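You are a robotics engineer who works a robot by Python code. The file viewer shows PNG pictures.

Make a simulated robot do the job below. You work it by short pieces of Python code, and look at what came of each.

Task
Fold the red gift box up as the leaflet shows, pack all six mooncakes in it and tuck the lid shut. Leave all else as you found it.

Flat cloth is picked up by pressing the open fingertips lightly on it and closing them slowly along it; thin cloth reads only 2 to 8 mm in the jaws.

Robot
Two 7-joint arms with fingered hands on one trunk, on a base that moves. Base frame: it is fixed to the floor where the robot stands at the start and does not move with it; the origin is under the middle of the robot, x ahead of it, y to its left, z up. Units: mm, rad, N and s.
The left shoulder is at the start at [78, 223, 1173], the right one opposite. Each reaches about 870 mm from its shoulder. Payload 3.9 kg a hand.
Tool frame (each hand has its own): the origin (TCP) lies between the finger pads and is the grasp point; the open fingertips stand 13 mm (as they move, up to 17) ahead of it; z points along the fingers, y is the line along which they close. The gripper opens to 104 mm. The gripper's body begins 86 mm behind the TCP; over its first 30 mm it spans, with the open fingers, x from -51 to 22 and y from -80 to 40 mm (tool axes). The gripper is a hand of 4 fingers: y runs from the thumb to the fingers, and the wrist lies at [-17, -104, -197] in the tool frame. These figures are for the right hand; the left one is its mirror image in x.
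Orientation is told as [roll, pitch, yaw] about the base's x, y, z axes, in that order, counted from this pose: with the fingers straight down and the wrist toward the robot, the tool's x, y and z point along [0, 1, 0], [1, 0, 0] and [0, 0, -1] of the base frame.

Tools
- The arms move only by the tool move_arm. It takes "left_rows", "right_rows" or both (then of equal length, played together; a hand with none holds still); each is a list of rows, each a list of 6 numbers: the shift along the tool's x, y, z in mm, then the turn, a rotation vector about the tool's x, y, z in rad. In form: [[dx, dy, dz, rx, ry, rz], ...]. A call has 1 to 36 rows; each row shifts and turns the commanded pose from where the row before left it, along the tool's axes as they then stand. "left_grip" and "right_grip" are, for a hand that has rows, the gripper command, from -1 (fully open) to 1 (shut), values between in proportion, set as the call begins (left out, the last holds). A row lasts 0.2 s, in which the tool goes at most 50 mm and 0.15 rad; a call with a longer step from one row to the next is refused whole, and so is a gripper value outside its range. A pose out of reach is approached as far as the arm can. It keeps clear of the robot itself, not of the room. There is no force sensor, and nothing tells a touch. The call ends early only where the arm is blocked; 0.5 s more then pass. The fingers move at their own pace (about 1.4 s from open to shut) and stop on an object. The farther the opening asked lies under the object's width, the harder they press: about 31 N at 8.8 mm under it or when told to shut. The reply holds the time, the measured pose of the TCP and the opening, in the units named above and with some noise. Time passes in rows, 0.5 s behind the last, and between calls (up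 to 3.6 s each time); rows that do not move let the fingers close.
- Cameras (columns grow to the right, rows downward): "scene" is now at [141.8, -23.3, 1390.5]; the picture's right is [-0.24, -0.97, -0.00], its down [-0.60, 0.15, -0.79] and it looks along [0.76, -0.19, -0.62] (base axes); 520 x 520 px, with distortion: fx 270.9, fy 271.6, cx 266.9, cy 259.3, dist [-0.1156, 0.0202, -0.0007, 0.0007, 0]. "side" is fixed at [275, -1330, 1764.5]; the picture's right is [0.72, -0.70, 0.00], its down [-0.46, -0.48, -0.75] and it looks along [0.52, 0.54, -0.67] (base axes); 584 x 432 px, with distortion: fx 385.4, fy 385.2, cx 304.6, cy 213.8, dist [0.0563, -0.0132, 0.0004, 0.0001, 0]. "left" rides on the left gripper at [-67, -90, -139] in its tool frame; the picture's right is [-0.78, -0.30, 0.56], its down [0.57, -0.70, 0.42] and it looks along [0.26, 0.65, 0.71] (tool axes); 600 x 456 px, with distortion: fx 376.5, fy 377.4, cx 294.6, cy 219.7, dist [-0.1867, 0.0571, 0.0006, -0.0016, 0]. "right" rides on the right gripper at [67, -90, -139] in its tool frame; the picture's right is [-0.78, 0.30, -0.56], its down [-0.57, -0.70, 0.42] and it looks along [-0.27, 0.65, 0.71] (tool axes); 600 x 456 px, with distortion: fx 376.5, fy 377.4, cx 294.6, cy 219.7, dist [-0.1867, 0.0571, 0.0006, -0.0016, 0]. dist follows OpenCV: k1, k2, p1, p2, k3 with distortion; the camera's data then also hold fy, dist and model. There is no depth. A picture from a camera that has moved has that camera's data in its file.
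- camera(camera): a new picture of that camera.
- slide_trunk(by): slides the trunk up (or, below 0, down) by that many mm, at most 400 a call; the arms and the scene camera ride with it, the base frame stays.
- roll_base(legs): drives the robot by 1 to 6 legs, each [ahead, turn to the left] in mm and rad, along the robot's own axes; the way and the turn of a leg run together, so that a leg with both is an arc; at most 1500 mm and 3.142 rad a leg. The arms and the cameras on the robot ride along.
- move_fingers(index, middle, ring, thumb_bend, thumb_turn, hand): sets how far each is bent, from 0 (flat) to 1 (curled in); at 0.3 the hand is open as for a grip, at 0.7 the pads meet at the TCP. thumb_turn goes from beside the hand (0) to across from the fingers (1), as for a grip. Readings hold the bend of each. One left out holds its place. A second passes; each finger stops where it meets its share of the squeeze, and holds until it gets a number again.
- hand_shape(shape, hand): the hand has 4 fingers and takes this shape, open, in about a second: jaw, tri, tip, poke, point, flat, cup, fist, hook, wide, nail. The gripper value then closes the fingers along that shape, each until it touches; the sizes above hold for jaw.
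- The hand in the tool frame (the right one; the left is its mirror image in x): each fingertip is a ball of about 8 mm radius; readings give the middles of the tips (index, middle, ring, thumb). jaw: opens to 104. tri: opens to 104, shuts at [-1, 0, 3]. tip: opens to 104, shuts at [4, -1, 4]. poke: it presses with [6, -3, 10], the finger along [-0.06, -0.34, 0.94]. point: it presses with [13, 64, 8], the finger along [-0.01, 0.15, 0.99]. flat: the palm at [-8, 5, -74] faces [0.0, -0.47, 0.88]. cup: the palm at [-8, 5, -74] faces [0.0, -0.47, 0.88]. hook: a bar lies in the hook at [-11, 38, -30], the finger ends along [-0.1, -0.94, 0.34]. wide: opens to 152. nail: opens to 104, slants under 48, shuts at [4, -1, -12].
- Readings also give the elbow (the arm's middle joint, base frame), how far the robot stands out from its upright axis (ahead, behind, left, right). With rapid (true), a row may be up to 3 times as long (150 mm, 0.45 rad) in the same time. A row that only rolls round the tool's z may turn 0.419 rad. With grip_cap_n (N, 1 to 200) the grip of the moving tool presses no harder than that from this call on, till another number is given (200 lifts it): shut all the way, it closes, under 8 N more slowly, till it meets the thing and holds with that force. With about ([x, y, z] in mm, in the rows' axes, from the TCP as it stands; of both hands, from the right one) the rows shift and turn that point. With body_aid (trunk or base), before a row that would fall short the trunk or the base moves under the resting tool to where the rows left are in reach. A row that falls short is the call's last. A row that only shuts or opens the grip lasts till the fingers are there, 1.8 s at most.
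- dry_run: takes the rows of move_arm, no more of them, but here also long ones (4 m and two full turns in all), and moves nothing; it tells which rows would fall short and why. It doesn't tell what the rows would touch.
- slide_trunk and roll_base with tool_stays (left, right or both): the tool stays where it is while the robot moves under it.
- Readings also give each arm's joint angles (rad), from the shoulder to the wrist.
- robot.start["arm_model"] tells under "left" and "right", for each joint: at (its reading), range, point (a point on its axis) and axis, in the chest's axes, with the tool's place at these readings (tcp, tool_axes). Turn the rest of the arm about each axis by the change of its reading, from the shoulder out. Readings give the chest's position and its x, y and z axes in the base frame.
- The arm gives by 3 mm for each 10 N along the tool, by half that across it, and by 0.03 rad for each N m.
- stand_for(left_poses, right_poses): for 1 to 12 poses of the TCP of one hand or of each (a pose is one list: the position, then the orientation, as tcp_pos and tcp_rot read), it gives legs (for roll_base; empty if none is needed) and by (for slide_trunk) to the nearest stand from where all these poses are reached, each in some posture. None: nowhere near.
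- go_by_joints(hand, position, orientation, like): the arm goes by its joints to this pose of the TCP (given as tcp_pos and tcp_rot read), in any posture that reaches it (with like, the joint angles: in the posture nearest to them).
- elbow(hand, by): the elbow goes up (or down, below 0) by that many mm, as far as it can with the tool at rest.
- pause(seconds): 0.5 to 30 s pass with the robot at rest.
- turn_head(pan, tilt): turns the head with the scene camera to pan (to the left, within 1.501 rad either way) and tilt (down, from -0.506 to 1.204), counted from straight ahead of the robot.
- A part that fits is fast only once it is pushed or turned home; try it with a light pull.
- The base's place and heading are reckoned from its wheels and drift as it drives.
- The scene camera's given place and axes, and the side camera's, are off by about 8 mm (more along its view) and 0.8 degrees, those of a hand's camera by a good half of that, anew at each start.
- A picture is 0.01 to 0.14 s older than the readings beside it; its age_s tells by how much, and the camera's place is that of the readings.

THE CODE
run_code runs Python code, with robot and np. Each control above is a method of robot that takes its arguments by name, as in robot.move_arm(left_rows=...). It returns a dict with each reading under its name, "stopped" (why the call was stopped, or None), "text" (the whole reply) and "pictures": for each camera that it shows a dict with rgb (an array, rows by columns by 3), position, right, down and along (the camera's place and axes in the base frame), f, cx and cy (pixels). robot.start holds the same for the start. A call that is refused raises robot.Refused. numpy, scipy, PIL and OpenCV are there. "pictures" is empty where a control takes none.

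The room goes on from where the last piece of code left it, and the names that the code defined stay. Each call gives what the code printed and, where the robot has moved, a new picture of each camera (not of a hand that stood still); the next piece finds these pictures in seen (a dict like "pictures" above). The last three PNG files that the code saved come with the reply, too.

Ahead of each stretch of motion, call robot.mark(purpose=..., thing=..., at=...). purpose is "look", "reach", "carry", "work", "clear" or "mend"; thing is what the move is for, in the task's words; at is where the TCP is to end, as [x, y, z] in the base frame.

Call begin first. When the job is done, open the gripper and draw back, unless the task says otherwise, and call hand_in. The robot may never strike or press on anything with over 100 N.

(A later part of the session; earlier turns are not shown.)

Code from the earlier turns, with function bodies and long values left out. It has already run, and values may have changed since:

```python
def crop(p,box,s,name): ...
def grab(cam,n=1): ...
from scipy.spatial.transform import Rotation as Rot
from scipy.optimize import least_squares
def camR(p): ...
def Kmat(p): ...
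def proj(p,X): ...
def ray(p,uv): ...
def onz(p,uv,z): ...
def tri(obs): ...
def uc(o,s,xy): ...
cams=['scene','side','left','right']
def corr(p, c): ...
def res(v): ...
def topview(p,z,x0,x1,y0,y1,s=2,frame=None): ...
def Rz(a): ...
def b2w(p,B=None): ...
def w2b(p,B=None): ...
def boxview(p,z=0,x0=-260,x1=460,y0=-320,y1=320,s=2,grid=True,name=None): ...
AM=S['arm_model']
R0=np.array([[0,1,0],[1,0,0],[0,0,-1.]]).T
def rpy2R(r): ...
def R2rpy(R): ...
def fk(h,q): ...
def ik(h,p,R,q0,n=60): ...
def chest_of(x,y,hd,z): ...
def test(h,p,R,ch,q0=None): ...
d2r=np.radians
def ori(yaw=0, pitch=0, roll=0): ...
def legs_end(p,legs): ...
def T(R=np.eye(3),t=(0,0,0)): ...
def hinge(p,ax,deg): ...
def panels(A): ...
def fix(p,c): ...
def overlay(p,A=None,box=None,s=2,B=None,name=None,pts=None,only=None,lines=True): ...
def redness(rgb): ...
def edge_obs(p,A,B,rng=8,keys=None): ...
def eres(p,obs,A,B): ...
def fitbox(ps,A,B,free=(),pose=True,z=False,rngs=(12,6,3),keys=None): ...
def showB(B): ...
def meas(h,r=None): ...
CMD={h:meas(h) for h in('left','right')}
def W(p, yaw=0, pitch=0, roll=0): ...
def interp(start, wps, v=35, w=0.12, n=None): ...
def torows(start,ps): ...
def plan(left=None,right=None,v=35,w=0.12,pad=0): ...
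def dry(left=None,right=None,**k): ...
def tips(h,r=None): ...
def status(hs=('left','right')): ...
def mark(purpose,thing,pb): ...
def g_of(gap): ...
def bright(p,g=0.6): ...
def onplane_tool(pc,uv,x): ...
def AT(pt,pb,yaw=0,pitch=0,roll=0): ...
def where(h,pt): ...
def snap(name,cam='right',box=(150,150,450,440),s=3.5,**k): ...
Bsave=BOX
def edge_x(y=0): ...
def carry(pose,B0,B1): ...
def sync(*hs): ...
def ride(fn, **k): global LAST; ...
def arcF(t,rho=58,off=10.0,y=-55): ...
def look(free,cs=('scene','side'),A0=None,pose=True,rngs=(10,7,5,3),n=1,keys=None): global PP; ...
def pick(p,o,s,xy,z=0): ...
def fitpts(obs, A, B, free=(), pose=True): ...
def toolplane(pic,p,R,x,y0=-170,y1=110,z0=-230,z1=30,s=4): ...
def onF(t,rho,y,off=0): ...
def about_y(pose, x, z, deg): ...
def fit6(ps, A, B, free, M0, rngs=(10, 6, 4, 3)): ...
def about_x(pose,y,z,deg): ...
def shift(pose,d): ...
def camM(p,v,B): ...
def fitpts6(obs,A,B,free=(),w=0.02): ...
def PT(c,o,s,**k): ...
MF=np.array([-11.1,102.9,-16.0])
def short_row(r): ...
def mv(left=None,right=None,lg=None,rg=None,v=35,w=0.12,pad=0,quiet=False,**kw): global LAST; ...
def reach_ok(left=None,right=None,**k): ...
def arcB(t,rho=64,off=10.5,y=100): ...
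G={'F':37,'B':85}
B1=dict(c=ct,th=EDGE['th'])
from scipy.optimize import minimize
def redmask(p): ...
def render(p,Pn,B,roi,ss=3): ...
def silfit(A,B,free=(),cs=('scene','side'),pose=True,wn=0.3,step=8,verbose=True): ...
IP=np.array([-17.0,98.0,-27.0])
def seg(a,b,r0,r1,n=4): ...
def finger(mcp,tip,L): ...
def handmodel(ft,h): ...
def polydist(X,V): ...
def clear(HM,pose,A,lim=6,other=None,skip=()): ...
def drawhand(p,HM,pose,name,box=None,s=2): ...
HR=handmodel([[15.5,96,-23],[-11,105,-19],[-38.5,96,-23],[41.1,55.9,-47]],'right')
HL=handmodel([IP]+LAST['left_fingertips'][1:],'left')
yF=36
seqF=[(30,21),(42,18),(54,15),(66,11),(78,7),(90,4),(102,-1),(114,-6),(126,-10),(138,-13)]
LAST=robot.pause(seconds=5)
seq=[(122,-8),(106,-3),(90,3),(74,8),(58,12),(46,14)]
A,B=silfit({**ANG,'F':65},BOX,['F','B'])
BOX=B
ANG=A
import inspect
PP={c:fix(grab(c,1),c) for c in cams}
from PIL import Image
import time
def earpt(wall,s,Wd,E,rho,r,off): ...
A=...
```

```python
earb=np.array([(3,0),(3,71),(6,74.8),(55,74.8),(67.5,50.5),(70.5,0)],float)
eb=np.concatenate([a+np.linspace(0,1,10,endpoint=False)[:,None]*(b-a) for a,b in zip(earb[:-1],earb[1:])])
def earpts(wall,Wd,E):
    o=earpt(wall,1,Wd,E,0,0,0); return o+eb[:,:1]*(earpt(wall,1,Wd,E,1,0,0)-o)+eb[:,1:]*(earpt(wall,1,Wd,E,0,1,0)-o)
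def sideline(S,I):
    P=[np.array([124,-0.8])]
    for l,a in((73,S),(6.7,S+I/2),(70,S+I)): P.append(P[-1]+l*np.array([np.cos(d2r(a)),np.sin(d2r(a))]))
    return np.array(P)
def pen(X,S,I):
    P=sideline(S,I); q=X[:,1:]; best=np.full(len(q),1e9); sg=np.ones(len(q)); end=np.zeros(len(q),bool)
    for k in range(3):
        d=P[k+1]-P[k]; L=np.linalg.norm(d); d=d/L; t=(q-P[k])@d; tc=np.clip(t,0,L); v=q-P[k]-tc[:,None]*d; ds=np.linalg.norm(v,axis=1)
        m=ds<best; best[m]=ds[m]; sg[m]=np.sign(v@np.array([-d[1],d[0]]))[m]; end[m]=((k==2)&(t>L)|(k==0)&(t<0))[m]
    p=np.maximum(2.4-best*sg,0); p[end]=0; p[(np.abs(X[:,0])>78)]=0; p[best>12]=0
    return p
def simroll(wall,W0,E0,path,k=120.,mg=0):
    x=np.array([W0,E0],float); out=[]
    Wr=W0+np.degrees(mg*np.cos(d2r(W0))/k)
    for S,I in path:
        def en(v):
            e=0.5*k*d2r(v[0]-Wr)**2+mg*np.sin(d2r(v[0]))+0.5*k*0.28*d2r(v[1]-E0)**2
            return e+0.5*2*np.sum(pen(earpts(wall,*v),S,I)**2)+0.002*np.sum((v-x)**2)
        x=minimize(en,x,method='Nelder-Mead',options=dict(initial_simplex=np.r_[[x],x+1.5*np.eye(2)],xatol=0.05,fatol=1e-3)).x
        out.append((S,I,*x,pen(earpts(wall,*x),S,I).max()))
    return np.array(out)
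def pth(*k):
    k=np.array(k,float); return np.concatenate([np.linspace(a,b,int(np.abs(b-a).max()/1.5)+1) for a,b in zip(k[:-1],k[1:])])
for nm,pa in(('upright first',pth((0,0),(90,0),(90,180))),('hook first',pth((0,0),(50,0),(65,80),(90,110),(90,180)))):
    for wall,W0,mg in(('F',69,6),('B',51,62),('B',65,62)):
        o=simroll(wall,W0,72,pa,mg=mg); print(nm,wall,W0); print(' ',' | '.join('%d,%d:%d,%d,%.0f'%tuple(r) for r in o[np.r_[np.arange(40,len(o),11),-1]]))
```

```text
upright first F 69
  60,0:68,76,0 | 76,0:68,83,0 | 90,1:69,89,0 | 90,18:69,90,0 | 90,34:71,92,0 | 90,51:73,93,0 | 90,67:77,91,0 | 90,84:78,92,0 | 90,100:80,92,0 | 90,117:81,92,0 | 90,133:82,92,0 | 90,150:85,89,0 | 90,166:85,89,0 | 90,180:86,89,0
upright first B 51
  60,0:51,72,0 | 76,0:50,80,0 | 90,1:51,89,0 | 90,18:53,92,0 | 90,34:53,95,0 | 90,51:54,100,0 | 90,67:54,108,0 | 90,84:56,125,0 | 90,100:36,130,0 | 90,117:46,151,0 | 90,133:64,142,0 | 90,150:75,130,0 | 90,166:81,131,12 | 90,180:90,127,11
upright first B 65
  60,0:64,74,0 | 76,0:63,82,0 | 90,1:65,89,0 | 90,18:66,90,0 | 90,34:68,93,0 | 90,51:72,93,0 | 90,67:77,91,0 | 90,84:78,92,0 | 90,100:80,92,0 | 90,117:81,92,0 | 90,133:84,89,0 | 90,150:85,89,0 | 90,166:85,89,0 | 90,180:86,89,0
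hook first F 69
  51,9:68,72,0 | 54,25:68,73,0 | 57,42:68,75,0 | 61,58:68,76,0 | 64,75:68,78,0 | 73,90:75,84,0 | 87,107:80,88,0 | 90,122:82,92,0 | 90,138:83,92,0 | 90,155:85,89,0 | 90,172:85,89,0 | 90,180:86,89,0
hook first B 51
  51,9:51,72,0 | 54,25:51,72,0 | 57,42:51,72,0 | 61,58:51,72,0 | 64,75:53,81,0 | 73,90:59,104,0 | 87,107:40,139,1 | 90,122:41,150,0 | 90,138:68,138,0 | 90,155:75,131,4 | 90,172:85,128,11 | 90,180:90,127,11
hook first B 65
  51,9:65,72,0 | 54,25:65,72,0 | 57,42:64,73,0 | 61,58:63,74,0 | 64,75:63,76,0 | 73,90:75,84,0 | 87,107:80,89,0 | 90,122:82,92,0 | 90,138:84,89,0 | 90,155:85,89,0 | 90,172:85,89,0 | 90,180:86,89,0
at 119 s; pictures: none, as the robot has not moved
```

```python
paths={'up':pth((0,0),(90,0),(90,150)),'hook':pth((0,0),(50,0),(65,80),(90,110),(90,150)),'early':pth((0,0),(35,0),(45,100),(60,125),(90,135),(90,150)),'mid':pth((0,0),(70,0),(75,110),(90,150))}
for nm,pa in paths.items():
    for E0 in(45,58,72):
        print(nm,E0,['B%d: Emax %d'%(W0,simroll('B',W0,E0,pa[::2],mg=66)[:,3].max()) for W0 in(51,55,59,63)])
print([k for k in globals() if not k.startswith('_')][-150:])
```

```text
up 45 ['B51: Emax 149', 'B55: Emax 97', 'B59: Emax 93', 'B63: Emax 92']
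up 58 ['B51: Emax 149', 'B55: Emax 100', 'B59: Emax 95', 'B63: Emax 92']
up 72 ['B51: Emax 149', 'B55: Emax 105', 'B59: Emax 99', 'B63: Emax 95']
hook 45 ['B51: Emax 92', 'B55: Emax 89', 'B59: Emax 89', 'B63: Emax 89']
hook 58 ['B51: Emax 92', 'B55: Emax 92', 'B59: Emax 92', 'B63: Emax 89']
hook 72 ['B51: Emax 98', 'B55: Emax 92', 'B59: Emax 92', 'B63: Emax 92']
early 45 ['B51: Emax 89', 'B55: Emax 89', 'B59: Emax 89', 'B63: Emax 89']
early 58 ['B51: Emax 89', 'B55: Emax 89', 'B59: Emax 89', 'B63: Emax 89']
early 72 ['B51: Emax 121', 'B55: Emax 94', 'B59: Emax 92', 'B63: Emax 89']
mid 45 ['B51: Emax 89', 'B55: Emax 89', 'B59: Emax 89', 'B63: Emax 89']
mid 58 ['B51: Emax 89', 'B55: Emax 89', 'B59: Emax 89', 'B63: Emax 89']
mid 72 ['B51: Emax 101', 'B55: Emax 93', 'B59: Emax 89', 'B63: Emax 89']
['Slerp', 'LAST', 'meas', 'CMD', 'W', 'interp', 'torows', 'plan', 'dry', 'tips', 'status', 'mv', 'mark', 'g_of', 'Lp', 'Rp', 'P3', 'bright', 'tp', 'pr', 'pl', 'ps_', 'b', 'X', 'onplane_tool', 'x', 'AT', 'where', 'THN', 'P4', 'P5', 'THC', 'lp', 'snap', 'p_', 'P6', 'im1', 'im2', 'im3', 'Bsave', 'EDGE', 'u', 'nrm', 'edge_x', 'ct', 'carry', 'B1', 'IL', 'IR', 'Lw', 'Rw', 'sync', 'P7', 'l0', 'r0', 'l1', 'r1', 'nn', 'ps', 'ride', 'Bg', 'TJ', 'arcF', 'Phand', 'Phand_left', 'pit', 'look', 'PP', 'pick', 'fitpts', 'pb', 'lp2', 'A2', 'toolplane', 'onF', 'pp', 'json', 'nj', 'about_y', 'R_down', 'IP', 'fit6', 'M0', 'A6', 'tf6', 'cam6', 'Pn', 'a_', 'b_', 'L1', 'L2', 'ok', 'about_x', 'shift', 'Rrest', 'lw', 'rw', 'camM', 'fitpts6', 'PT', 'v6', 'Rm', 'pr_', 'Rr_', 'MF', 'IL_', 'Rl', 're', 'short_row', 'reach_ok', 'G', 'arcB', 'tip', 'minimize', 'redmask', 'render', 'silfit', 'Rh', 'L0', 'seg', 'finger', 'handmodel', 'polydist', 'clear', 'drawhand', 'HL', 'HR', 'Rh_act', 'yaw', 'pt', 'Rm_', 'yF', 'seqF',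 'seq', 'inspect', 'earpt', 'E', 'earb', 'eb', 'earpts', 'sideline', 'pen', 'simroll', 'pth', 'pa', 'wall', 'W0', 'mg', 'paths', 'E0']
at 119 s; pictures: none, as the robot has not moved
```

```python
def pen2(X,S,I):
    P=sideline(S,I); q=X[:,1:]; best=np.full(len(q),1e9); sg=np.ones(len(q)); end=np.zeros(len(q),bool); ss=np.zeros(len(q)); s0=0
    for k in range(3):
        d=P[k+1]-P[k]; L=np.hypot(*d); d=d/L; t=(q-P[k])@d; tc=np.clip(t,0,L); v=q-P[k]-tc[:,None]*d; ds=np.hypot(v[:,0],v[:,1])
        m=ds<best; best[m]=ds[m]; sg[m]=np.sign(v@np.array([-d[1],d[0]]))[m]; end[m]=((k==2)&(t>L)|(k==0)&(t<0))[m]; ss[m]=(s0+tc)[m]; s0+=L
    p=np.maximum(2.4-best*sg,0); p[end]=0; p[(np.abs(X[:,0])>78)]=0; p[best>12]=0
    return p,ss
def simroll2(wall,W0,E0,path,k=120.,mg=60,ke=0.28,tf=0,mu=0.4,kp=2.):
    x=np.array([W0,E0],float); out=[]; Wr=W0+np.degrees(mg*np.cos(d2r(W0))/k)
    X0=earpts(wall,*x); p0,s0=pen2(X0,*path[0]); N=p0*0
    for S,I in path:
        def en(v):
            X=earpts(wall,*v); p,s=pen2(X,S,I)
            return 0.5*k*d2r(v[0]-Wr)**2+mg*np.sin(d2r(v[0]))+0.5*k*ke*d2r(v[1]-E0)**2+0.5*kp*np.sum(p**2)+tf*(np.hypot(d2r(v[0]-x[0]),1e-3)+ke*np.hypot(d2r(v[1]-x[1]),1e-3))+mu*np.sum(N*np.sqrt((s-s0)**2+(X[:,0]-X0[:,0])**2+0.01))+0.002*np.sum((v-x)**2)
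        x=minimize(en,x,method='Nelder-Mead',options=dict(initial_simplex=np.r_[[x],x+1.0*np.eye(2)],xatol=0.03,fatol=1e-3)).x
        X0=earpts(wall,*x); p0,s0=pen2(X0,S,I); N=0.5*N+0.5*kp*p0; out.append((S,I,*x,p0.max()))
    return np.array(out)
t0=time.time()
for nm in('up','hook','mid'):
    pa=paths[nm]; pa=pa[(pa[:,0]>=35)]
    for E0 in(55,70):
        print(nm,E0,[[int(simroll2('B',W0,E0,pa,k=k,tf=tf,mu=mu)[:,3].max()) for W0 in(51,58)] for k,tf,mu in((120,10,0.2),(200,15,0.2),(200,15,0.5))],round(time.time()-t0))
```

```text
up 55 [[154, 133], [155, 129], [166, 150]] 9
up 70 [[152, 139], [154, 137], [167, 144]] 15
hook 55 [[146, 106], [145, 107], [178, 149]] 20
hook 70 [[152, 118], [154, 119], [177, 150]] 24
mid 55 [[127, 99], [129, 99], [180, 123]] 29
mid 70 [[150, 109], [142, 110], [180, 122]] 34
at 119 s; pictures: none, as the robot has not moved
```

```python
t0=time.time()
for nm in('up','hook','mid'):
    pa=paths[nm]; pa=pa[(pa[:,0]>=35)]
    for E0 in(55,70):
        print(nm,E0,[[int(simroll2('B',W0,E0,pa,k=k,tf=tf,mu=mu)[:,3].max()) for W0 in(63,69,75)]+['F',int(simroll2('F',69,E0,pa,k=k,tf=tf,mu=mu,mg=6)[:,3].max())] for k,tf,mu in((120,10,0.2),(200,15,0.5))],round(time.time()-t0))
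crop(bright(PP['side']),(325,220,584,432),4,'/tmp/leaf.png')
```

```text
up 55 [[111, 100, 94, 'F', 99], [128, 111, 101, 'F', 109]] 6
up 70 [[113, 100, 92, 'F', 101], [120, 104, 94, 'F', 104]] 13
hook 55 [[92, 92, 90, 'F', 92], [133, 119, 105, 'F', 118]] 18
hook 70 [[103, 92, 92, 'F', 93], [133, 118, 101, 'F', 118]] 23
mid 55 [[90, 89, 89, 'F', 89], [107, 95, 89, 'F', 94]] 29
mid 70 [[97, 90, 89, 'F', 91], [105, 94, 90, 'F', 94]] 35
at 119 s; pictures: leaf.png
```

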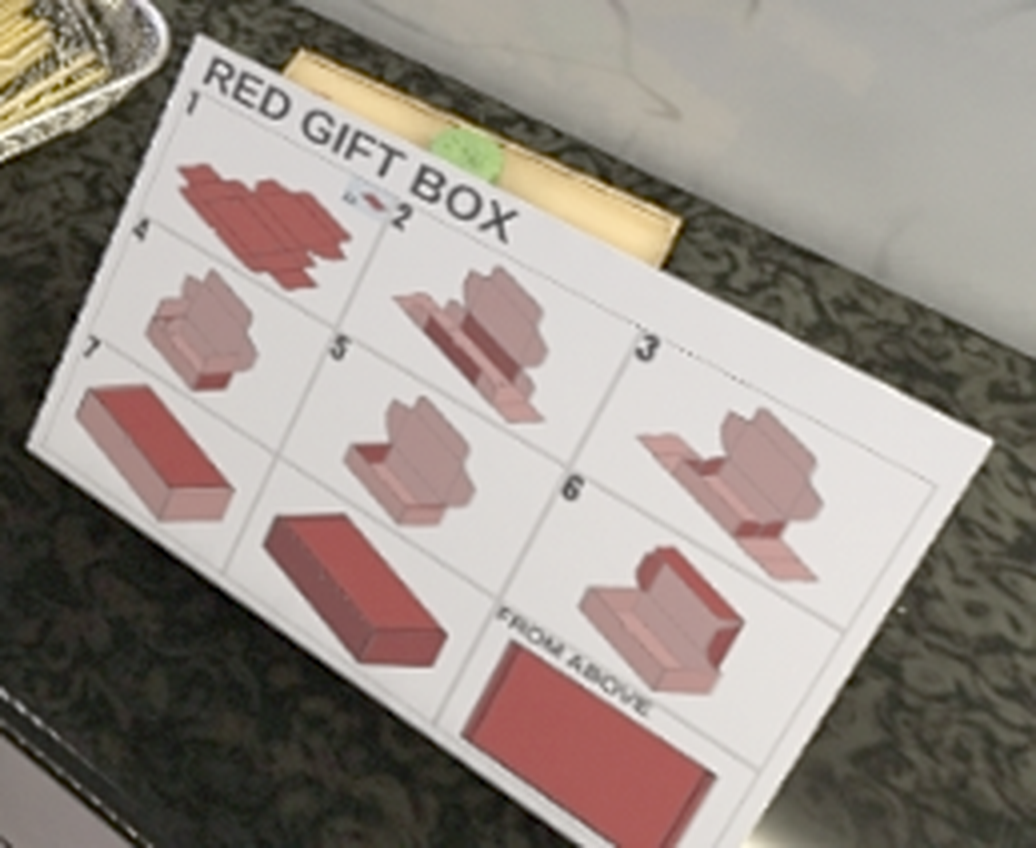

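```python
print('seq',seq); print('seqF',seqF,yF)
for n in('Rh','Rh_act','Rm_','L0','Rrest'):
    v=globals()[n]
    try: print(n,w2b(v[0]+v[1]@np.array(MF)).round(),w2b(v[0]+v[1]@np.array(MF),B1).round(),np.degrees(Rot.from_matrix(Rz(BOX['th']).T@v[1]@R0.T).as_euler('xyz')).round())
    except Exception as e: print(n,type(v),e)
print(B1,Bsave,G if not callable(G) else '')
print(LAST['left_joint angles'],LAST['right_joint angles'],LAST['trunk travel left (down, up)'],LAST['chest position'],AM['left']['range'])
A,B=silfit(ANG,BOX,['F','B','L'])
```

```text
seq [(122, -8), (106, -3), (90, 3), (74, 8), (58, 12), (46, 14)]
seqF [(30, 21), (42, 18), (54, 15), (66, 11), (78, 7), (90, 4), (102, -1), (114, -6), (126, -10), (138, -13)] 36
Rh [ 38.  28. -12.] [ 54.  28. -12.] [-0. -6. 80.]
Rh_act [32. 27.  5.] [48. 26.  5.] [ 0. -9. 75.]
Rm_ [38. 29. -1.] [54. 28. -1.] [-1. -8. 80.]
L0 [-128.   47.    8.] [-113.   18.    8.] [ -0. -22. -51.]
Rrest [-19. -48. 151.] [ 10. -57. 151.] [ 14. -49.  -2.]
{'c': array([ 528. , -201.9,  862. ]), 'th': np.float64(0.10821041362364843)} {'c': array([ 726., -164.,  862.]), 'th': np.float64(0.20134487729550982)} {'F': 37, 'B': 85}
[1.068, 1.463, -2.166, 2.346, -0.916, -0.572, 2.037] [0.614, 0.714, -0.757, 1.623, 1.552, -1.056, -0.953] [-674.0, 266.0] [29.1, -269.8, 1223.1] [[-1.15192, 2.96706], [-0.40143, 2.56563], [-2.56563, 2.56563], [0.03491, 2.51327], [-2.86234, 2.86234], [-2.00713, 2.00713], [-3.00197, 3.00197]]
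{'F': 69.0, 'B': 51.5, 'L': 0.4, 'EBl': 1.9, 'EBr': -0.7} ([549.6, -206.2, 862.0], 15.77) cost 2029
at 119 s; pictures: none, as the robot has not moved
```

```python
ft=np.array(LAST['right_fingertips']); print(ft,LAST['right_bend'])
def lev(v): 
    z=(ft@ori(75,v[0],v[1]).T)[:,2]; return [z[1]-z[3],z[1]-z[2]]
s=least_squares(lev,[15,0]); print('coplanar pitch, roll',s.x,(ft@ori(75,*s.x).T-(ft@ori(75,*s.x).T)[1]).round(1))
for yaw,p in((75,(-8,-200)),(85,(-5,-200)),(80,(0,-205))):
    Hd=AT(MF,(p[0],p[1],9.5),yaw,*s.x); print(yaw,p,w2b(Hd[0]+ft@Hd[1].T).round().tolist(),'wrist',(Hd[0]+Hd[1]@np.array([-17,-104,-197])).round())
    for b in(51,120,140,157): print('   ',b,clear(HR,Hd,dict(ANG,B=b),lim=8,skip=('Ir','Rr','Sr')))
seqB=[(51,20),(66,19),(81,17),(96,15),(111,13),(126,11),(141,9),(156,7)]
for t,pi in seqB: print(t,arcB(t,62,10,108).round(),clear(HL,AT(IP,arcB(t,62,10,108),-88,pi),dict(ANG,B=t)))
```

```text
[[ 17.9  95.7 -24.2]
 [-11.2 104.6 -19.1]
 [-38.6  96.7 -23.5]
 [ 42.2  56.  -46.7]] [0.0, 0.0, 0.0, 0.33, 0.0]
coplanar pitch, roll [29.5 -0.1] [[-30.8  -2.3  -0. ]
 [  0.    0.    0. ]
 [ 24.1 -15.9  -0. ]
 [-66.1 -40.1   0. ]]
75 (-8, -200) [[-39.0, -202.0, 13.0], [-8.0, -200.0, 13.0], [16.0, -216.0, 13.0], [-74.0, -240.0, 13.0]] wrist [ 605. -670.  927.]
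    51 thenar/counter -2, ring_w/counter -2, thumb/counter -1, palm/counter 1, thumbtip/counter 4, indextip/counter 6, ringtip/counter 6, middletip/counter 7, wrist/counter 7, camera/counter 7
    120 thenar/counter -2, ring_w/counter -2, thumb/counter -1, palm/counter 1, thumbtip/counter 4, indextip/counter 6, ringtip/counter 6, middletip/counter 7, wrist/counter 7, camera/counter 7
    140 thenar/counter -2, ring_w/counter -2, thumb/counter -1, palm/counter 1, thumbtip/counter 4, indextip/counter 6, ringtip/counter 6, middletip/counter 7, wrist/counter 7, camera/counter 7
    157 thenar/counter -2, ring_w/counter -2, thumb/counter -1, palm/counter 1, thumbtip/counter 4, indextip/counter 6, ringtip/counter 6, middletip/counter 7, wrist/counter 7, camera/counter 7
85 (-5, -200) [[-35.0, -208.0, 13.0], [-5.0, -200.0, 13.0], [22.0, -211.0, 13.0], [-63.0, -251.0, 13.0]] wrist [ 655. -663.  927.]
    51 thenar/counter -2, ring_w/counter -2, thumb/counter -1, palm/counter 1, camera/counter 4, thumbtip/counter 4, indextip/counter 6, ringtip/counter 6, middletip/counter 7, wrist/counter 7
    120 thenar/counter -2, ring_w/counter -2, thumb/counter -1, palm/counter 1, camera/counter 4, thumbtip/counter 4, indextip/counter 6, ringtip/counter 6, middletip/counter 7, wrist/counter 7
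    140 thenar/counter -2, ring_w/counter -2, thumb/counter -1, palm/counter 1, camera/counter 4, thumbtip/counter 4, indextip/counter 6, ringtip/counter 6, middletip/counter 7, wrist/counter 7
    157 thenar/counter -2, ring_w/counter -2, thumb/counter -1, palm/counter 1, camera/counter 4, thumbtip/counter 4, indextip/counter 6, ringtip/counter 6, middletip/counter 7, wrist/counter 7
80 (0, -205) [[-30.0, -210.0, 13.0], [0.0, -205.0, 13.0], [25.0, -219.0, 13.0], [-62.0, -251.0, 13.0]] wrist [ 638. -671.  927.]
    51 thenar/counter -2, ring_w/counter -2, thumb/counter -1, palm/counter 1, camera/counter 4, thumbtip/counter 4, indextip/counter 6, ringtip/counter 6, middletip/counter 7, wrist/counter 7
    120 thenar/counter -2, ring_w/counter -2, thumb/counter -1, palm/counter 1, camera/counter 4, thumbtip/counter 4, indextip/counter 6, ringtip/counter 6, middletip/counter 7, wrist/counter 7
    140 thenar/counter -2, ring_w/counter -2, thumb/counter -1, palm/counter 1, camera/counter 4, thumbtip/counter 4, indextip/counter 6, ringtip/counter 6, middletip/counter 7, wrist/counter 7
    157 thenar/counter -2, ring_w/counter -2, thumb/counter -1, palm/counter 1, camera/counter 4, thumbtip/counter 4, indextip/counter 6, ringtip/counter 6, middletip/counter 7, wrist/counter 7
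51 [126. 108.  42.] index/Dl -8, index/B -6, indextip/B -6, index/EBl -6, indextip/EBl -6, indextip/Dl -4, index/L -2, indextip/L -2
66 [114. 108.  53.] index/Dl -8, index/B -3, indextip/B -3, indextip/Dl -3, index/EBl -3, indextip/EBl -3, index/L -1, indextip/L -1
81 [ 99. 108.  60.] index/Dl -3, index/B -0, indextip/B -0, indextip/Dl -0, index/EBl 1, indextip/EBl 1, index/L 1, indextip/L 1
96 [ 83. 108.  63.] thumb/EBl 1, thumbtip/EBl 1, indextip/B 2, index/B 3, index/Dl 3, indextip/Dl 3, indextip/L 3, index/EBl 4, indextip/EBl 4, index/L 4
111 [ 67. 108.  61.] thumb/EBl -3, thumbtip/EBl -3, indextip/B 2, indextip/L 5, indextip/Dl 6
126 [ 51. 108.  56.] thumb/EBl -4, thumbtip/EBl -4, indextip/B 2
141 [ 38. 108.  47.] thumb/EBl -5, thumbtip/EBl -5, indextip/B 2
156 [ 27. 108.  34.] thumb/EBl -3, thumbtip/EBl -3, indextip/B 2
at 119 s; pictures: none, as the robot has not moved
```

```python
seqB=[(44,23),(58,21),(72,17),(86,11),(100,4),(114,-3),(128,-8),(142,-11),(156,-12)]
for t,pi in seqB: print(t,arcB(t,53,10,106).round(),clear(HL,AT(IP,arcB(t,53,10,106),-88,pi),dict(ANG,B=max(t,51.5))))
Hd=AT(MF,(3,-200,-18),84,8)
rw=[shift(CMD['right'],(0,0,45)),AT(MF,(10,-150,45),84,8),AT(MF,(3,-200,28),84,8),(*Hd,16)]
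for w_ in interp(CMD['right'],rw): print(clear(HR,w_,ANG,lim=10,skip=('floor','Sr','Rr','Ir')).replace('counter','c'),end=' | ')
lw=[AT(IP,(-135,150,70),-56,12),AT(IP,(-100,225,85),-66,14),AT(IP,(30,232,62),-80,20),AT(IP,(122,222,34),-88,23),AT(IP,arcB(44,53,12,106),-88,23)]
print()
for w_ in interp(CMD['left'],lw): print(clear(HL,w_,ANG,lim=10),end=' | ')
print()
lw2=[AT(IP,arcB(t,53,10,106),-88,pi) for t,pi in seqB[1:]]
print(reach_ok(None,rw)); print(reach_ok(lw+lw2,None))
for w_ in lw+lw2[-1:]: print((w_[0]+w_[1]@np.array([17,-104,-197])).round())
```

```text
44 [125. 106.  30.] thumb/counter -9, thumbtip/counter -9, middle/counter -7, middletip/counter -7, thenar/counter -6, index/EBl -5, ring/counter -4, ringtip/counter -4, index/B 1, indextip/B 1, indextip/EBl 1, palm/EBl 3, index/Dl 5
58 [116. 106.  40.] index/EBl -8, index/B -5, indextip/B -5, indextip/EBl -4, index/Dl -1, index/L 2, indextip/L 2, indextip/Dl 3, thumb/counter 4, thumbtip/counter 4, palm/EBl 5
72 [105. 106.  47.] index/EBl -4, index/Dl -3, index/B -2, indextip/B -2, indextip/EBl -1, index/L 2, indextip/L 2, indextip/Dl 3
86 [ 93. 106.  52.] index/Dl -0, index/B 1, indextip/B 1, index/EBl 1, indextip/EBl 2, index/L 3, indextip/L 3, thumb/EBl 4, thumbtip/EBl 4, indextip/Dl 4
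100 [ 80. 106.  54.] indextip/B 2, thumb/EBl 3, thumbtip/EBl 3, index/B 4, index/Dl 6, index/EBl 6, indextip/EBl 6, index/L 6, indextip/L 6
114 [ 67. 106.  52.] indextip/B 2
128 [ 55. 106.  48.] indextip/B 2
142 [ 44. 106.  41.] indextip/B 2
156 [ 35. 106.  31.] indextip/B 2
middletip/c 7 |  |  |  |  |  |  |  |  |  | middletip/c 9 | middletip/c -6, indextip/c -3, ringtip/c -3, middle/c 7, ring/c 8, index/c 9 | middle/c -9, middletip/c -9, indextip/c -8, ringtip/c -8, ring/c -7, index/c -6, thumbtip/c -0, thumb/c 5 | 
 |  |  |  |  |  |  |  |  |  |  |  |  | thumb/counter 3, thumbtip/counter 3, middle/counter 5, middletip/counter 5, thenar/counter 7, ring/counter 9, ringtip/counter 9 | thumb/counter -5, thumbtip/counter -5, middle/counter -3, middletip/counter -3, thenar/counter -1, ring/counter 1, ringtip/counter 1 | thumb/counter -6, thumbtip/counter -6, middle/counter -5, middletip/counter -5, thenar/counter -3, ring/counter -1, ringtip/counter -1, indextip/EBl 5, index/EBl 6 | thumb/counter -8, thumbtip/counter -8, middle/counter -6, middletip/counter -6, thenar/counter -4, ring/counter -2, ringtip/counter -2, index/EBl 0, indextip/EBl 2 | thumb/counter -9, thumbtip/counter -9, middle/counter -7, middletip/counter -7, thenar/counter -6, ring/counter -4, ringtip/counter -4, index/EBl -4, indextip/EBl 2 | thumb/counter -10, thumbtip/counter -10, middle/counter -9, middletip/counter -9, thenar/counter -7, ring/counter -5, ringtip/counter -5, index/EBl -3, index/B 3, indextip/B 3, indextip/EBl 3, palm/EBl 4, index/Dl 6, index/L 9, indextip/L 9 | 
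True
True
[ 223.   78. 1056.]
[ 267.  187. 1063.]
[ 438.  263. 1015.]
[562. 291. 974.]
[597. 181. 968.]
[ 537.   70. 1101.]
at 119 s; pictures: scene, side
```

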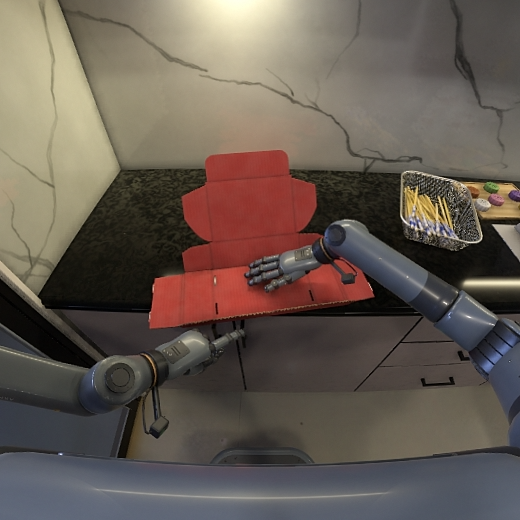

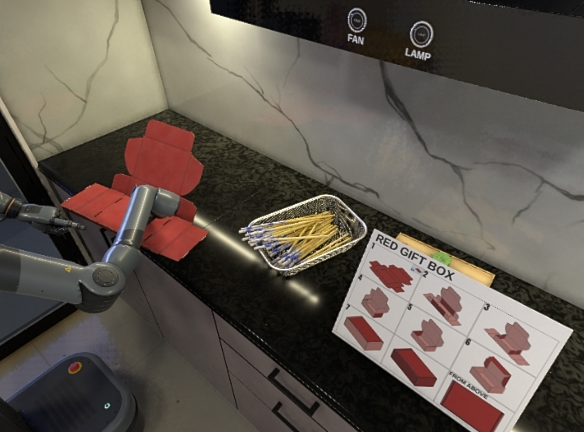

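```python
seqB=[(54,13,-97),(66,13,-95),(78,11,-92),(90,7,-90),(102,1,-88),(114,-4,-88),(128,-8,-88),(142,-11,-88),(156,-12,-88)]
lw=[AT(IP,(-135,150,70),-56,10),AT(IP,(-100,220,85),-66,8),AT(IP,(30,222,66),-80,8),AT(IP,(128,214,42),-92,11),AT(IP,(141,160,33),-97,13),AT(IP,(136,108,31),-97,13)]
for w_ in interp(CMD['left'],lw): print(clear(HL,w_,ANG,lim=9),end=' | ')
print()
lw2=[AT(IP,arcB(t,53,10,106),ya,pi) for t,pi,ya in seqB]
for (t,pi,ya),w_ in zip(seqB,lw2): print(t,clear(HL,w_,dict(ANG,B=t)))
print(reach_ok(lw+lw2,None))
for w_ in lw+lw2[-1:]: print((w_[0]+w_[1]@np.array([17,-104,-197])).round())
```

```text
|  |  |  |  |  |  |  |  |  |  |  |  |  |  |  | thumb/counter 9, thumbtip/counter 9 | thumb/counter 8, thumbtip/counter 8 | index/Dl 3, thumb/counter 7, thumbtip/counter 7, index/B 8, index/EBl 8, middle/counter 8 | 
54 index/Dl -7, index/EBl -7, index/B -5, indextip/B -5, indextip/EBl -3, index/L -0, indextip/L -0, indextip/Dl 1
66 index/Dl -5, index/EBl -4, index/B -3, indextip/B -3, indextip/EBl -1, index/L 1, indextip/L 1, indextip/Dl 2
78 index/Dl -2, index/EBl -1, index/B -0, indextip/B -0, indextip/EBl 1, index/L 2, indextip/L 2, indextip/Dl 3
90 indextip/B 2, index/B 2, index/Dl 2, index/EBl 3, indextip/EBl 4, index/L 4, indextip/L 4, indextip/Dl 5
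102 indextip/B 2, thumb/EBl 3, thumbtip/EBl 3, index/B 5
114 indextip/B 2
128 indextip/B 2
142 indextip/B 2
156 indextip/B 2
left hand would fall short: row 17 (row 17: joint 4 at its end (1 is at the shoulder); short by 28.0 mm and 0.035 rad; another posture of the arm reaches the last pose; with body_aid the robot looks for a place from which the rows are in reach)
left fingertips at the last pose, as now bent (base frame): [[553.0, -91.0, 891.0], [551.0, 5.0, 945.0], [569.0, 11.0, 950.0], [539.0, -37.0, 914.0]]
False
[ 226.   75. 1064.]
[ 277.  172. 1087.]
[ 451.  232. 1068.]
[ 593.  267. 1032.]
[ 640.  224. 1015.]
[ 649.  172. 1013.]
[ 537.   70. 1101.]
at 119 s; pictures: scene, side
```

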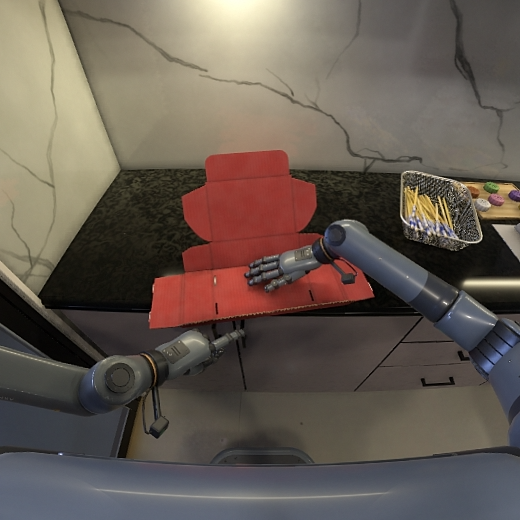

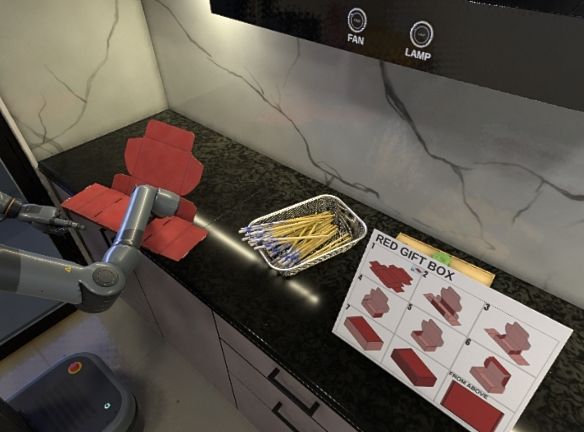

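```python
for y0 in(-86,-82,-78):
    seqB=[(56,13,y0),(67,13,y0),(78,11,y0),(90,7,y0),(102,1,y0),(114,-4,y0),(128,-8,y0),(142,-11,y0),(156,-12,y0)]
    lw=[AT(IP,(-135,150,70),-56,10),AT(IP,(-100,220,85),-64,8),AT(IP,(30,222,66),-74,8),AT(IP,(132,212,42),y0+4,11),AT(IP,(152,160,33),y0+2,13),AT(IP,(148,108,31),y0,13)]
    print(y0,[clear(HL,w_,ANG,lim=7) for w_ in interp(CMD['left'],lw)][-7:])
    lw2=[AT(IP,arcB(t,53,10,106),ya,pi) for t,pi,ya in seqB]
    for (t,pi,ya),w_ in zip(seqB,lw2): print('  ',t,clear(HL,w_,dict(ANG,B=t),lim=1))
    print(reach_ok(lw+lw2,None))
```

```text
-86 ['', '', '', '', '', '', 'thumb/counter 7, thumbtip/counter 7, index/Dl 7']
   56 index/EBl -10, index/B -6, indextip/B -6, indextip/EBl -4, index/Dl -4, index/L 0, indextip/L 0
   67 index/EBl -7, index/Dl -6, index/B -4, indextip/B -4, indextip/EBl -2, index/L 1, indextip/L 1
   78 index/Dl -5, index/EBl -3, index/B -2, indextip/B -1, indextip/EBl -0
   90 thumb/EBl 0, thumbtip/EBl 0, index/Dl 0
   102 thumb/EBl 1, thumbtip/EBl 1
   114 
   128 
   142 
   156 
True
-82 ['', '', '', '', '', '', 'index/Dl 5, thumb/counter 7, thumbtip/counter 7']
   56 index/EBl -10, index/B -7, indextip/B -7, indextip/EBl -5, index/Dl -3, index/L 0, indextip/L 0
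   67 index/EBl -8, index/Dl -6, index/B -5, indextip/B -4, indextip/EBl -3, thumb/EBl -1, index/L 0, indextip/L 0
   78 index/Dl -7, index/EBl -4, thumb/EBl -4, index/B -3, thumbtip/EBl -3, indextip/B -2, indextip/EBl -1
   90 thumb/EBl -6, thumbtip/EBl -6, index/Dl -2, index/B 0, index/EBl 1, indextip/B 1
   102 thumb/EBl -5, thumbtip/EBl -5
   114 thumb/EBl 1, thumbtip/EBl 1
   128 
   142 
   156 
True
-78 ['', '', '', '', '', '', 'index/Dl 3, thumb/counter 7, thumbtip/counter 7']
   56 index/EBl -9, index/B -7, indextip/B -7, indextip/EBl -5, thumb/EBl -4, index/Dl -2, thumbtip/EBl -1, index/L 1, indextip/L 1
   67 index/EBl -9, thumb/EBl -7, index/B -5, indextip/B -5, index/Dl -5, thumbtip/EBl -4, indextip/EBl -3, index/L 0, indextip/L 0
   78 thumb/EBl -9, thumbtip/EBl -9, index/Dl -8, index/EBl -5, index/B -4, indextip/B -3, indextip/EBl -1, index/L 1, indextip/L 1
   90 thumb/EBl -10, thumbtip/EBl -10, index/Dl -4, index/B -1, index/EBl -0, indextip/B 0
   102 thumb/EBl -10, thumbtip/EBl -10
   114 thumbtip/EBl -3, thumb/EBl -1
   128 
   142 
   156 
True
at 119 s; pictures: scene, side
```

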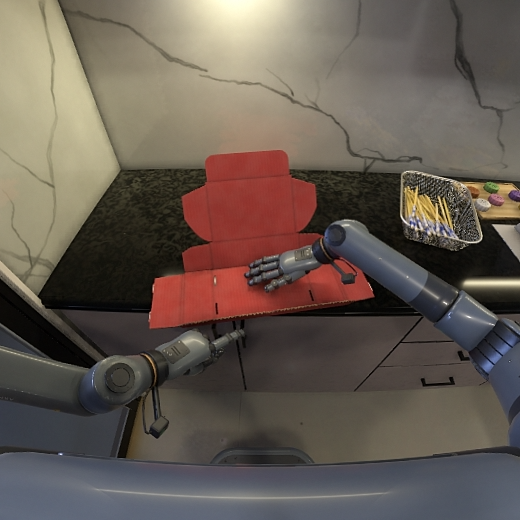

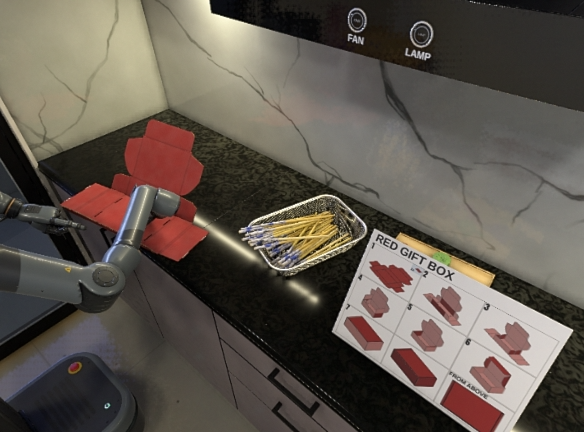

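```python
y0=-86
seqB=[(56,13,y0),(67,13,y0),(78,10,y0),(90,5,y0),(102,0,y0),(114,-4,y0),(128,-8,y0),(142,-11,y0),(156,-12,y0)]
lw=[AT(IP,(-140,150,72),-56,10),AT(IP,(-104,226,88),-64,8),AT(IP,(30,222,66),-74,8)]
Hd=AT(MF,(3,-198,-16),84,8)
rw=[(*shift(CMD['right'],(0,0,45)),24),AT(MF,(10,-150,45),84,8),AT(MF,(3,-198,26),84,8),(*Hd,15)]
assert reach_ok(lw,rw)
mark('reach','red gift box (hold its right side panel)',w2b(Hd[0]))
mv(lw,rw,v=40,w=0.14)
LAST=robot.move_fingers(index=0.12,ring=0.12,thumb_turn=0.3,hand='right'); status(); print(LAST['right_bend'])
PP={c:fix(grab(c,1),c) for c in cams}; A,B=silfit(ANG,BOX,['F','B'])
```

```text
left tcp [ 23.  314.7  26.6] err [ 2.4 -1.7  1. ] [-0.4 -0.3 -0.3] gap 45.5 tips [[31.3, 223.1, 64.9], [29.1, 332.2, 81.1], [46.8, 339.7, 85.5], [18.2, 282.7, 64.5]] elbow [-314.  551.  284.]
right tcp [ -18.1 -298.1  -38.3] err [ 0.4 -2.1  7.9] [ 3.1 -0.  -0.8] gap 0.1 tips [[-23.9, -205.0, 8.6], [4.2, -196.5, 7.5], [31.1, -210.7, 7.7], [-53.9, -247.5, 18.1]] elbow [-356. -378.  223.]
left tcp [ 23.1 314.3  28.8] err [ 2.5 -2.   3.2] [-0.4 -0.3 -0.2] gap 45.5 tips [[31.5, 222.8, 67.2], [29.2, 331.9, 83.2], [46.8, 339.5, 87.6], [18.3, 282.4, 66.8]] elbow [-315.  551.  284.]
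right tcp [ -18.5 -295.6  -36.4] err [-0.   0.4  9.8] [ 4.  -0.3 -0.6] gap 36.0 tips [[-26.2, -205.0, 5.4], [2.9, -197.4, 6.6], [30.1, -211.0, 4.5], [-51.8, -248.9, 10.5]] elbow [-356. -377.  223.]
[0.0, 0.0, 0.0, 0.33, 0.26]
{'F': 69.7, 'B': 51.5, 'L': 0.4, 'EBl': 1.9, 'EBr': -0.7} ([549.6, -206.2, 862.0], 15.77) cost 1110
at 125 s; pictures: scene, right, left, side
```

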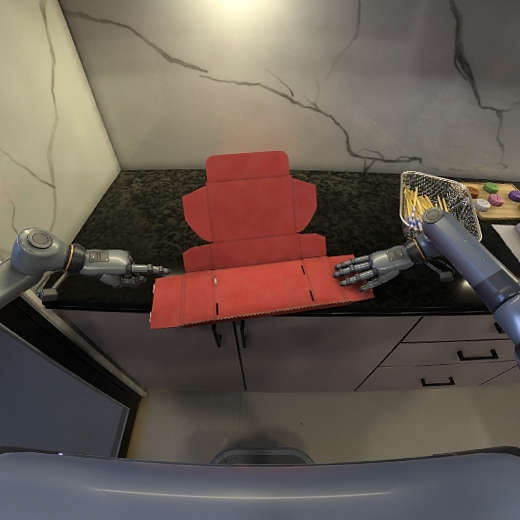

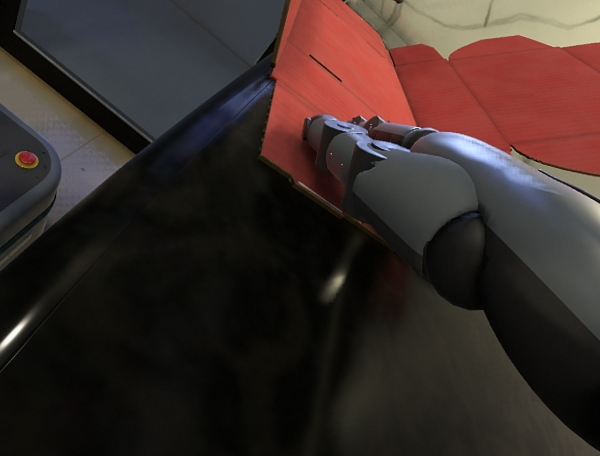

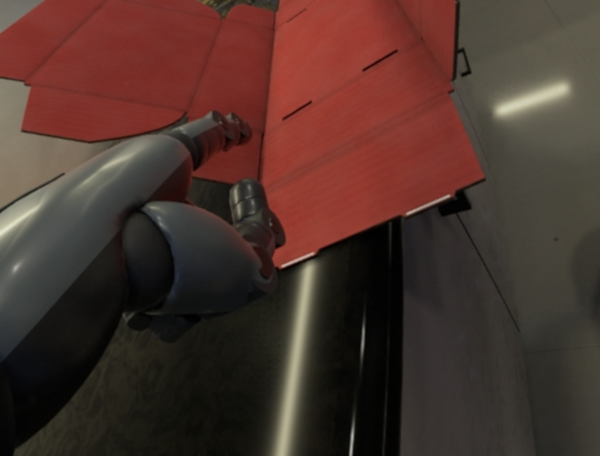

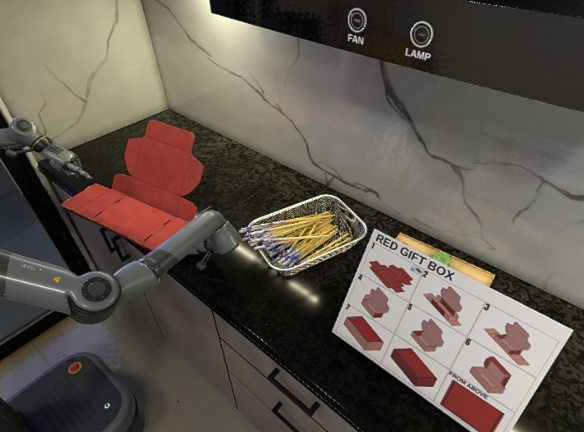

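```python
HR2=handmodel(LAST['right_fingertips'],'right')
lw=[AT(IP,(132,214,44),y0+4,11),AT(IP,(152,160,34),y0+2,13),(*AT(IP,(148,108,32),y0,13),28)]
lw2=[(*AT(IP,arcB(t,53,10,106),ya,pi),18) for t,pi,ya in seqB]
assert reach_ok(lw+lw2,None)
mark('work','back wall of the red gift box',w2b(lw2[-1][0]))
mv(lw+lw2[:7],None,v=38)
PP={c:fix(grab(c,1),c) for c in cams}; A,B=silfit(dict(ANG,B=128,EBl=0),BOX,['B','L'])
overlay(bright(PP['scene']),A,(110,130,420,380),3,B,'/tmp/a.png'); overlay(bright(PP['side']),A,(10,70,270,290),3.5,B,'/tmp/b.png')
```

```text
left tcp [ 62.8 207.3  40.3] err [-1.8 -0.4  5.5] [-0.2 -0.5  0.7] gap 43.6 tips [[54.9, 112.1, 47.8], [73.2, 207.7, 96.9], [92.0, 210.4, 101.9], [52.6, 167.5, 68.5]] elbow [-200.  483.  286.]
{'F': 69.0, 'B': 112.2, 'L': -1.2, 'EBl': 0.0, 'EBr': -0.7} ([543.6, -206.7, 862.0], 17.34) cost 1023
at 128 s; pictures: scene, left, side, a.png, b.png
```

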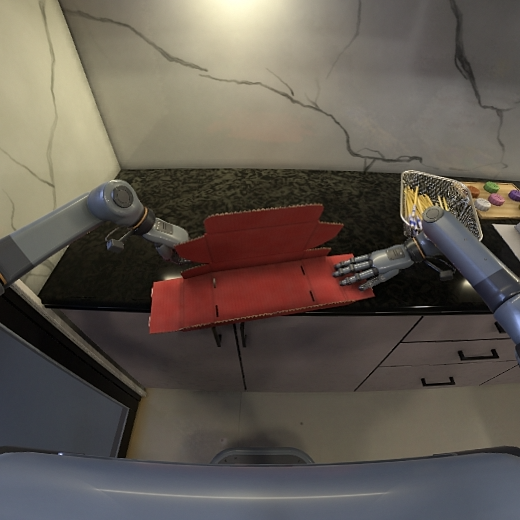

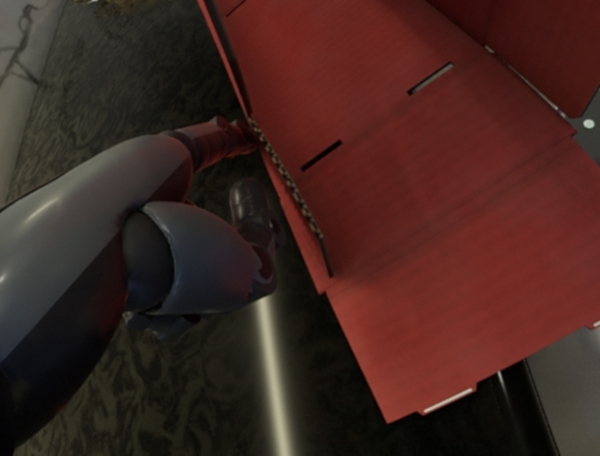

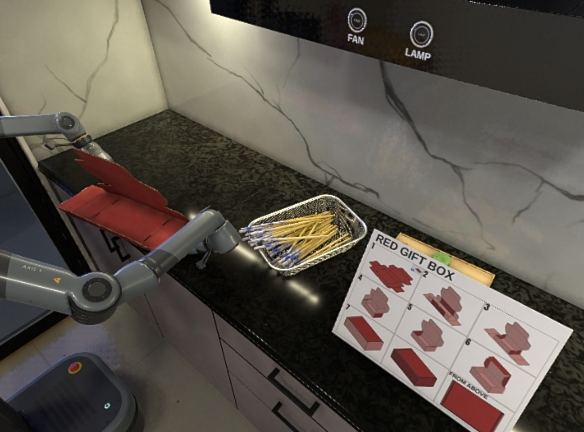

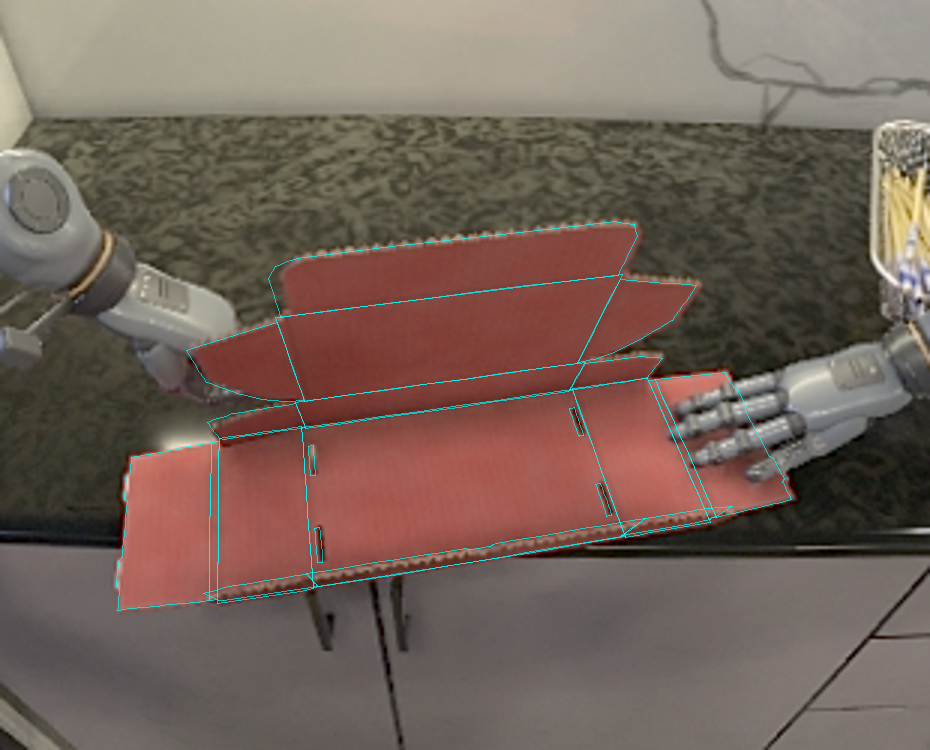

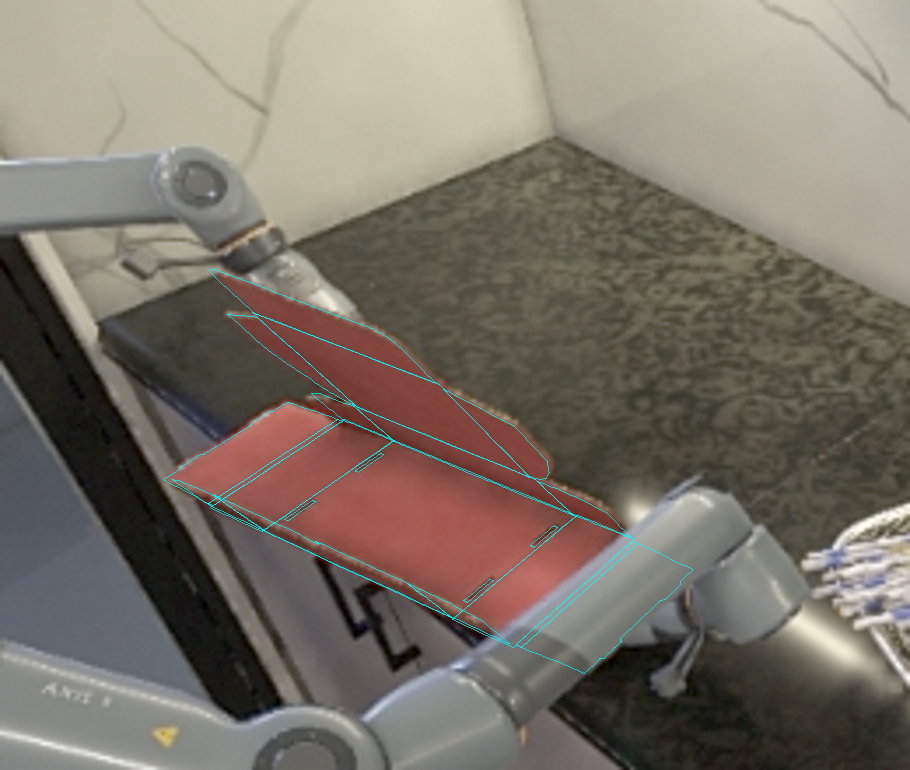

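```python
BOX=B; ANG=A
lw2=[(*AT(IP,arcB(t,54,9,103),y0,pi),14) for t,pi in((128,-9),(142,-11),(156,-12))]
assert reach_ok(lw2,None)
mv(lw2,None); status(['right'])
PP={c:fix(grab(c,1),c) for c in cams}; A,B=silfit(dict(ANG,B=148),BOX,['B','L'])
overlay(bright(PP['scene']),A,(110,170,420,420),3,B,'/tmp/a.png'); overlay(bright(PP['side']),A,(0,70,260,290),3.5,B,'/tmp/b.png')
```

```text
left tcp [ 44.2 204.4  31.6] err [ 0.4 -1.   7.4] [-1.3 -0.8  0.8] gap 47.5 tips [[36.0, 102.8, 39.5], [54.9, 202.0, 88.1], [73.7, 204.5, 93.1], [34.1, 163.3, 57.9]] elbow [-194.  499.  290.]
right tcp [ -21.1 -294.4  -34.1] err [-0.4  2.3 12.1] [ 3.6 -0.1 -0.1] gap 34.8 tips [[-25.5, -204.8, 7.3], [2.2, -196.4, 8.4], [29.2, -210.5, 6.2], [-51.9, -247.0, 13.2]] elbow [-356. -370.  220.]
{'F': 69.0, 'B': 149.6, 'L': -3.6, 'EBl': 0.0, 'EBr': -0.7} ([541.7, -203.4, 862.0], 18.87) cost 1258
at 129 s; pictures: scene, left, side, a.png, b.png
```

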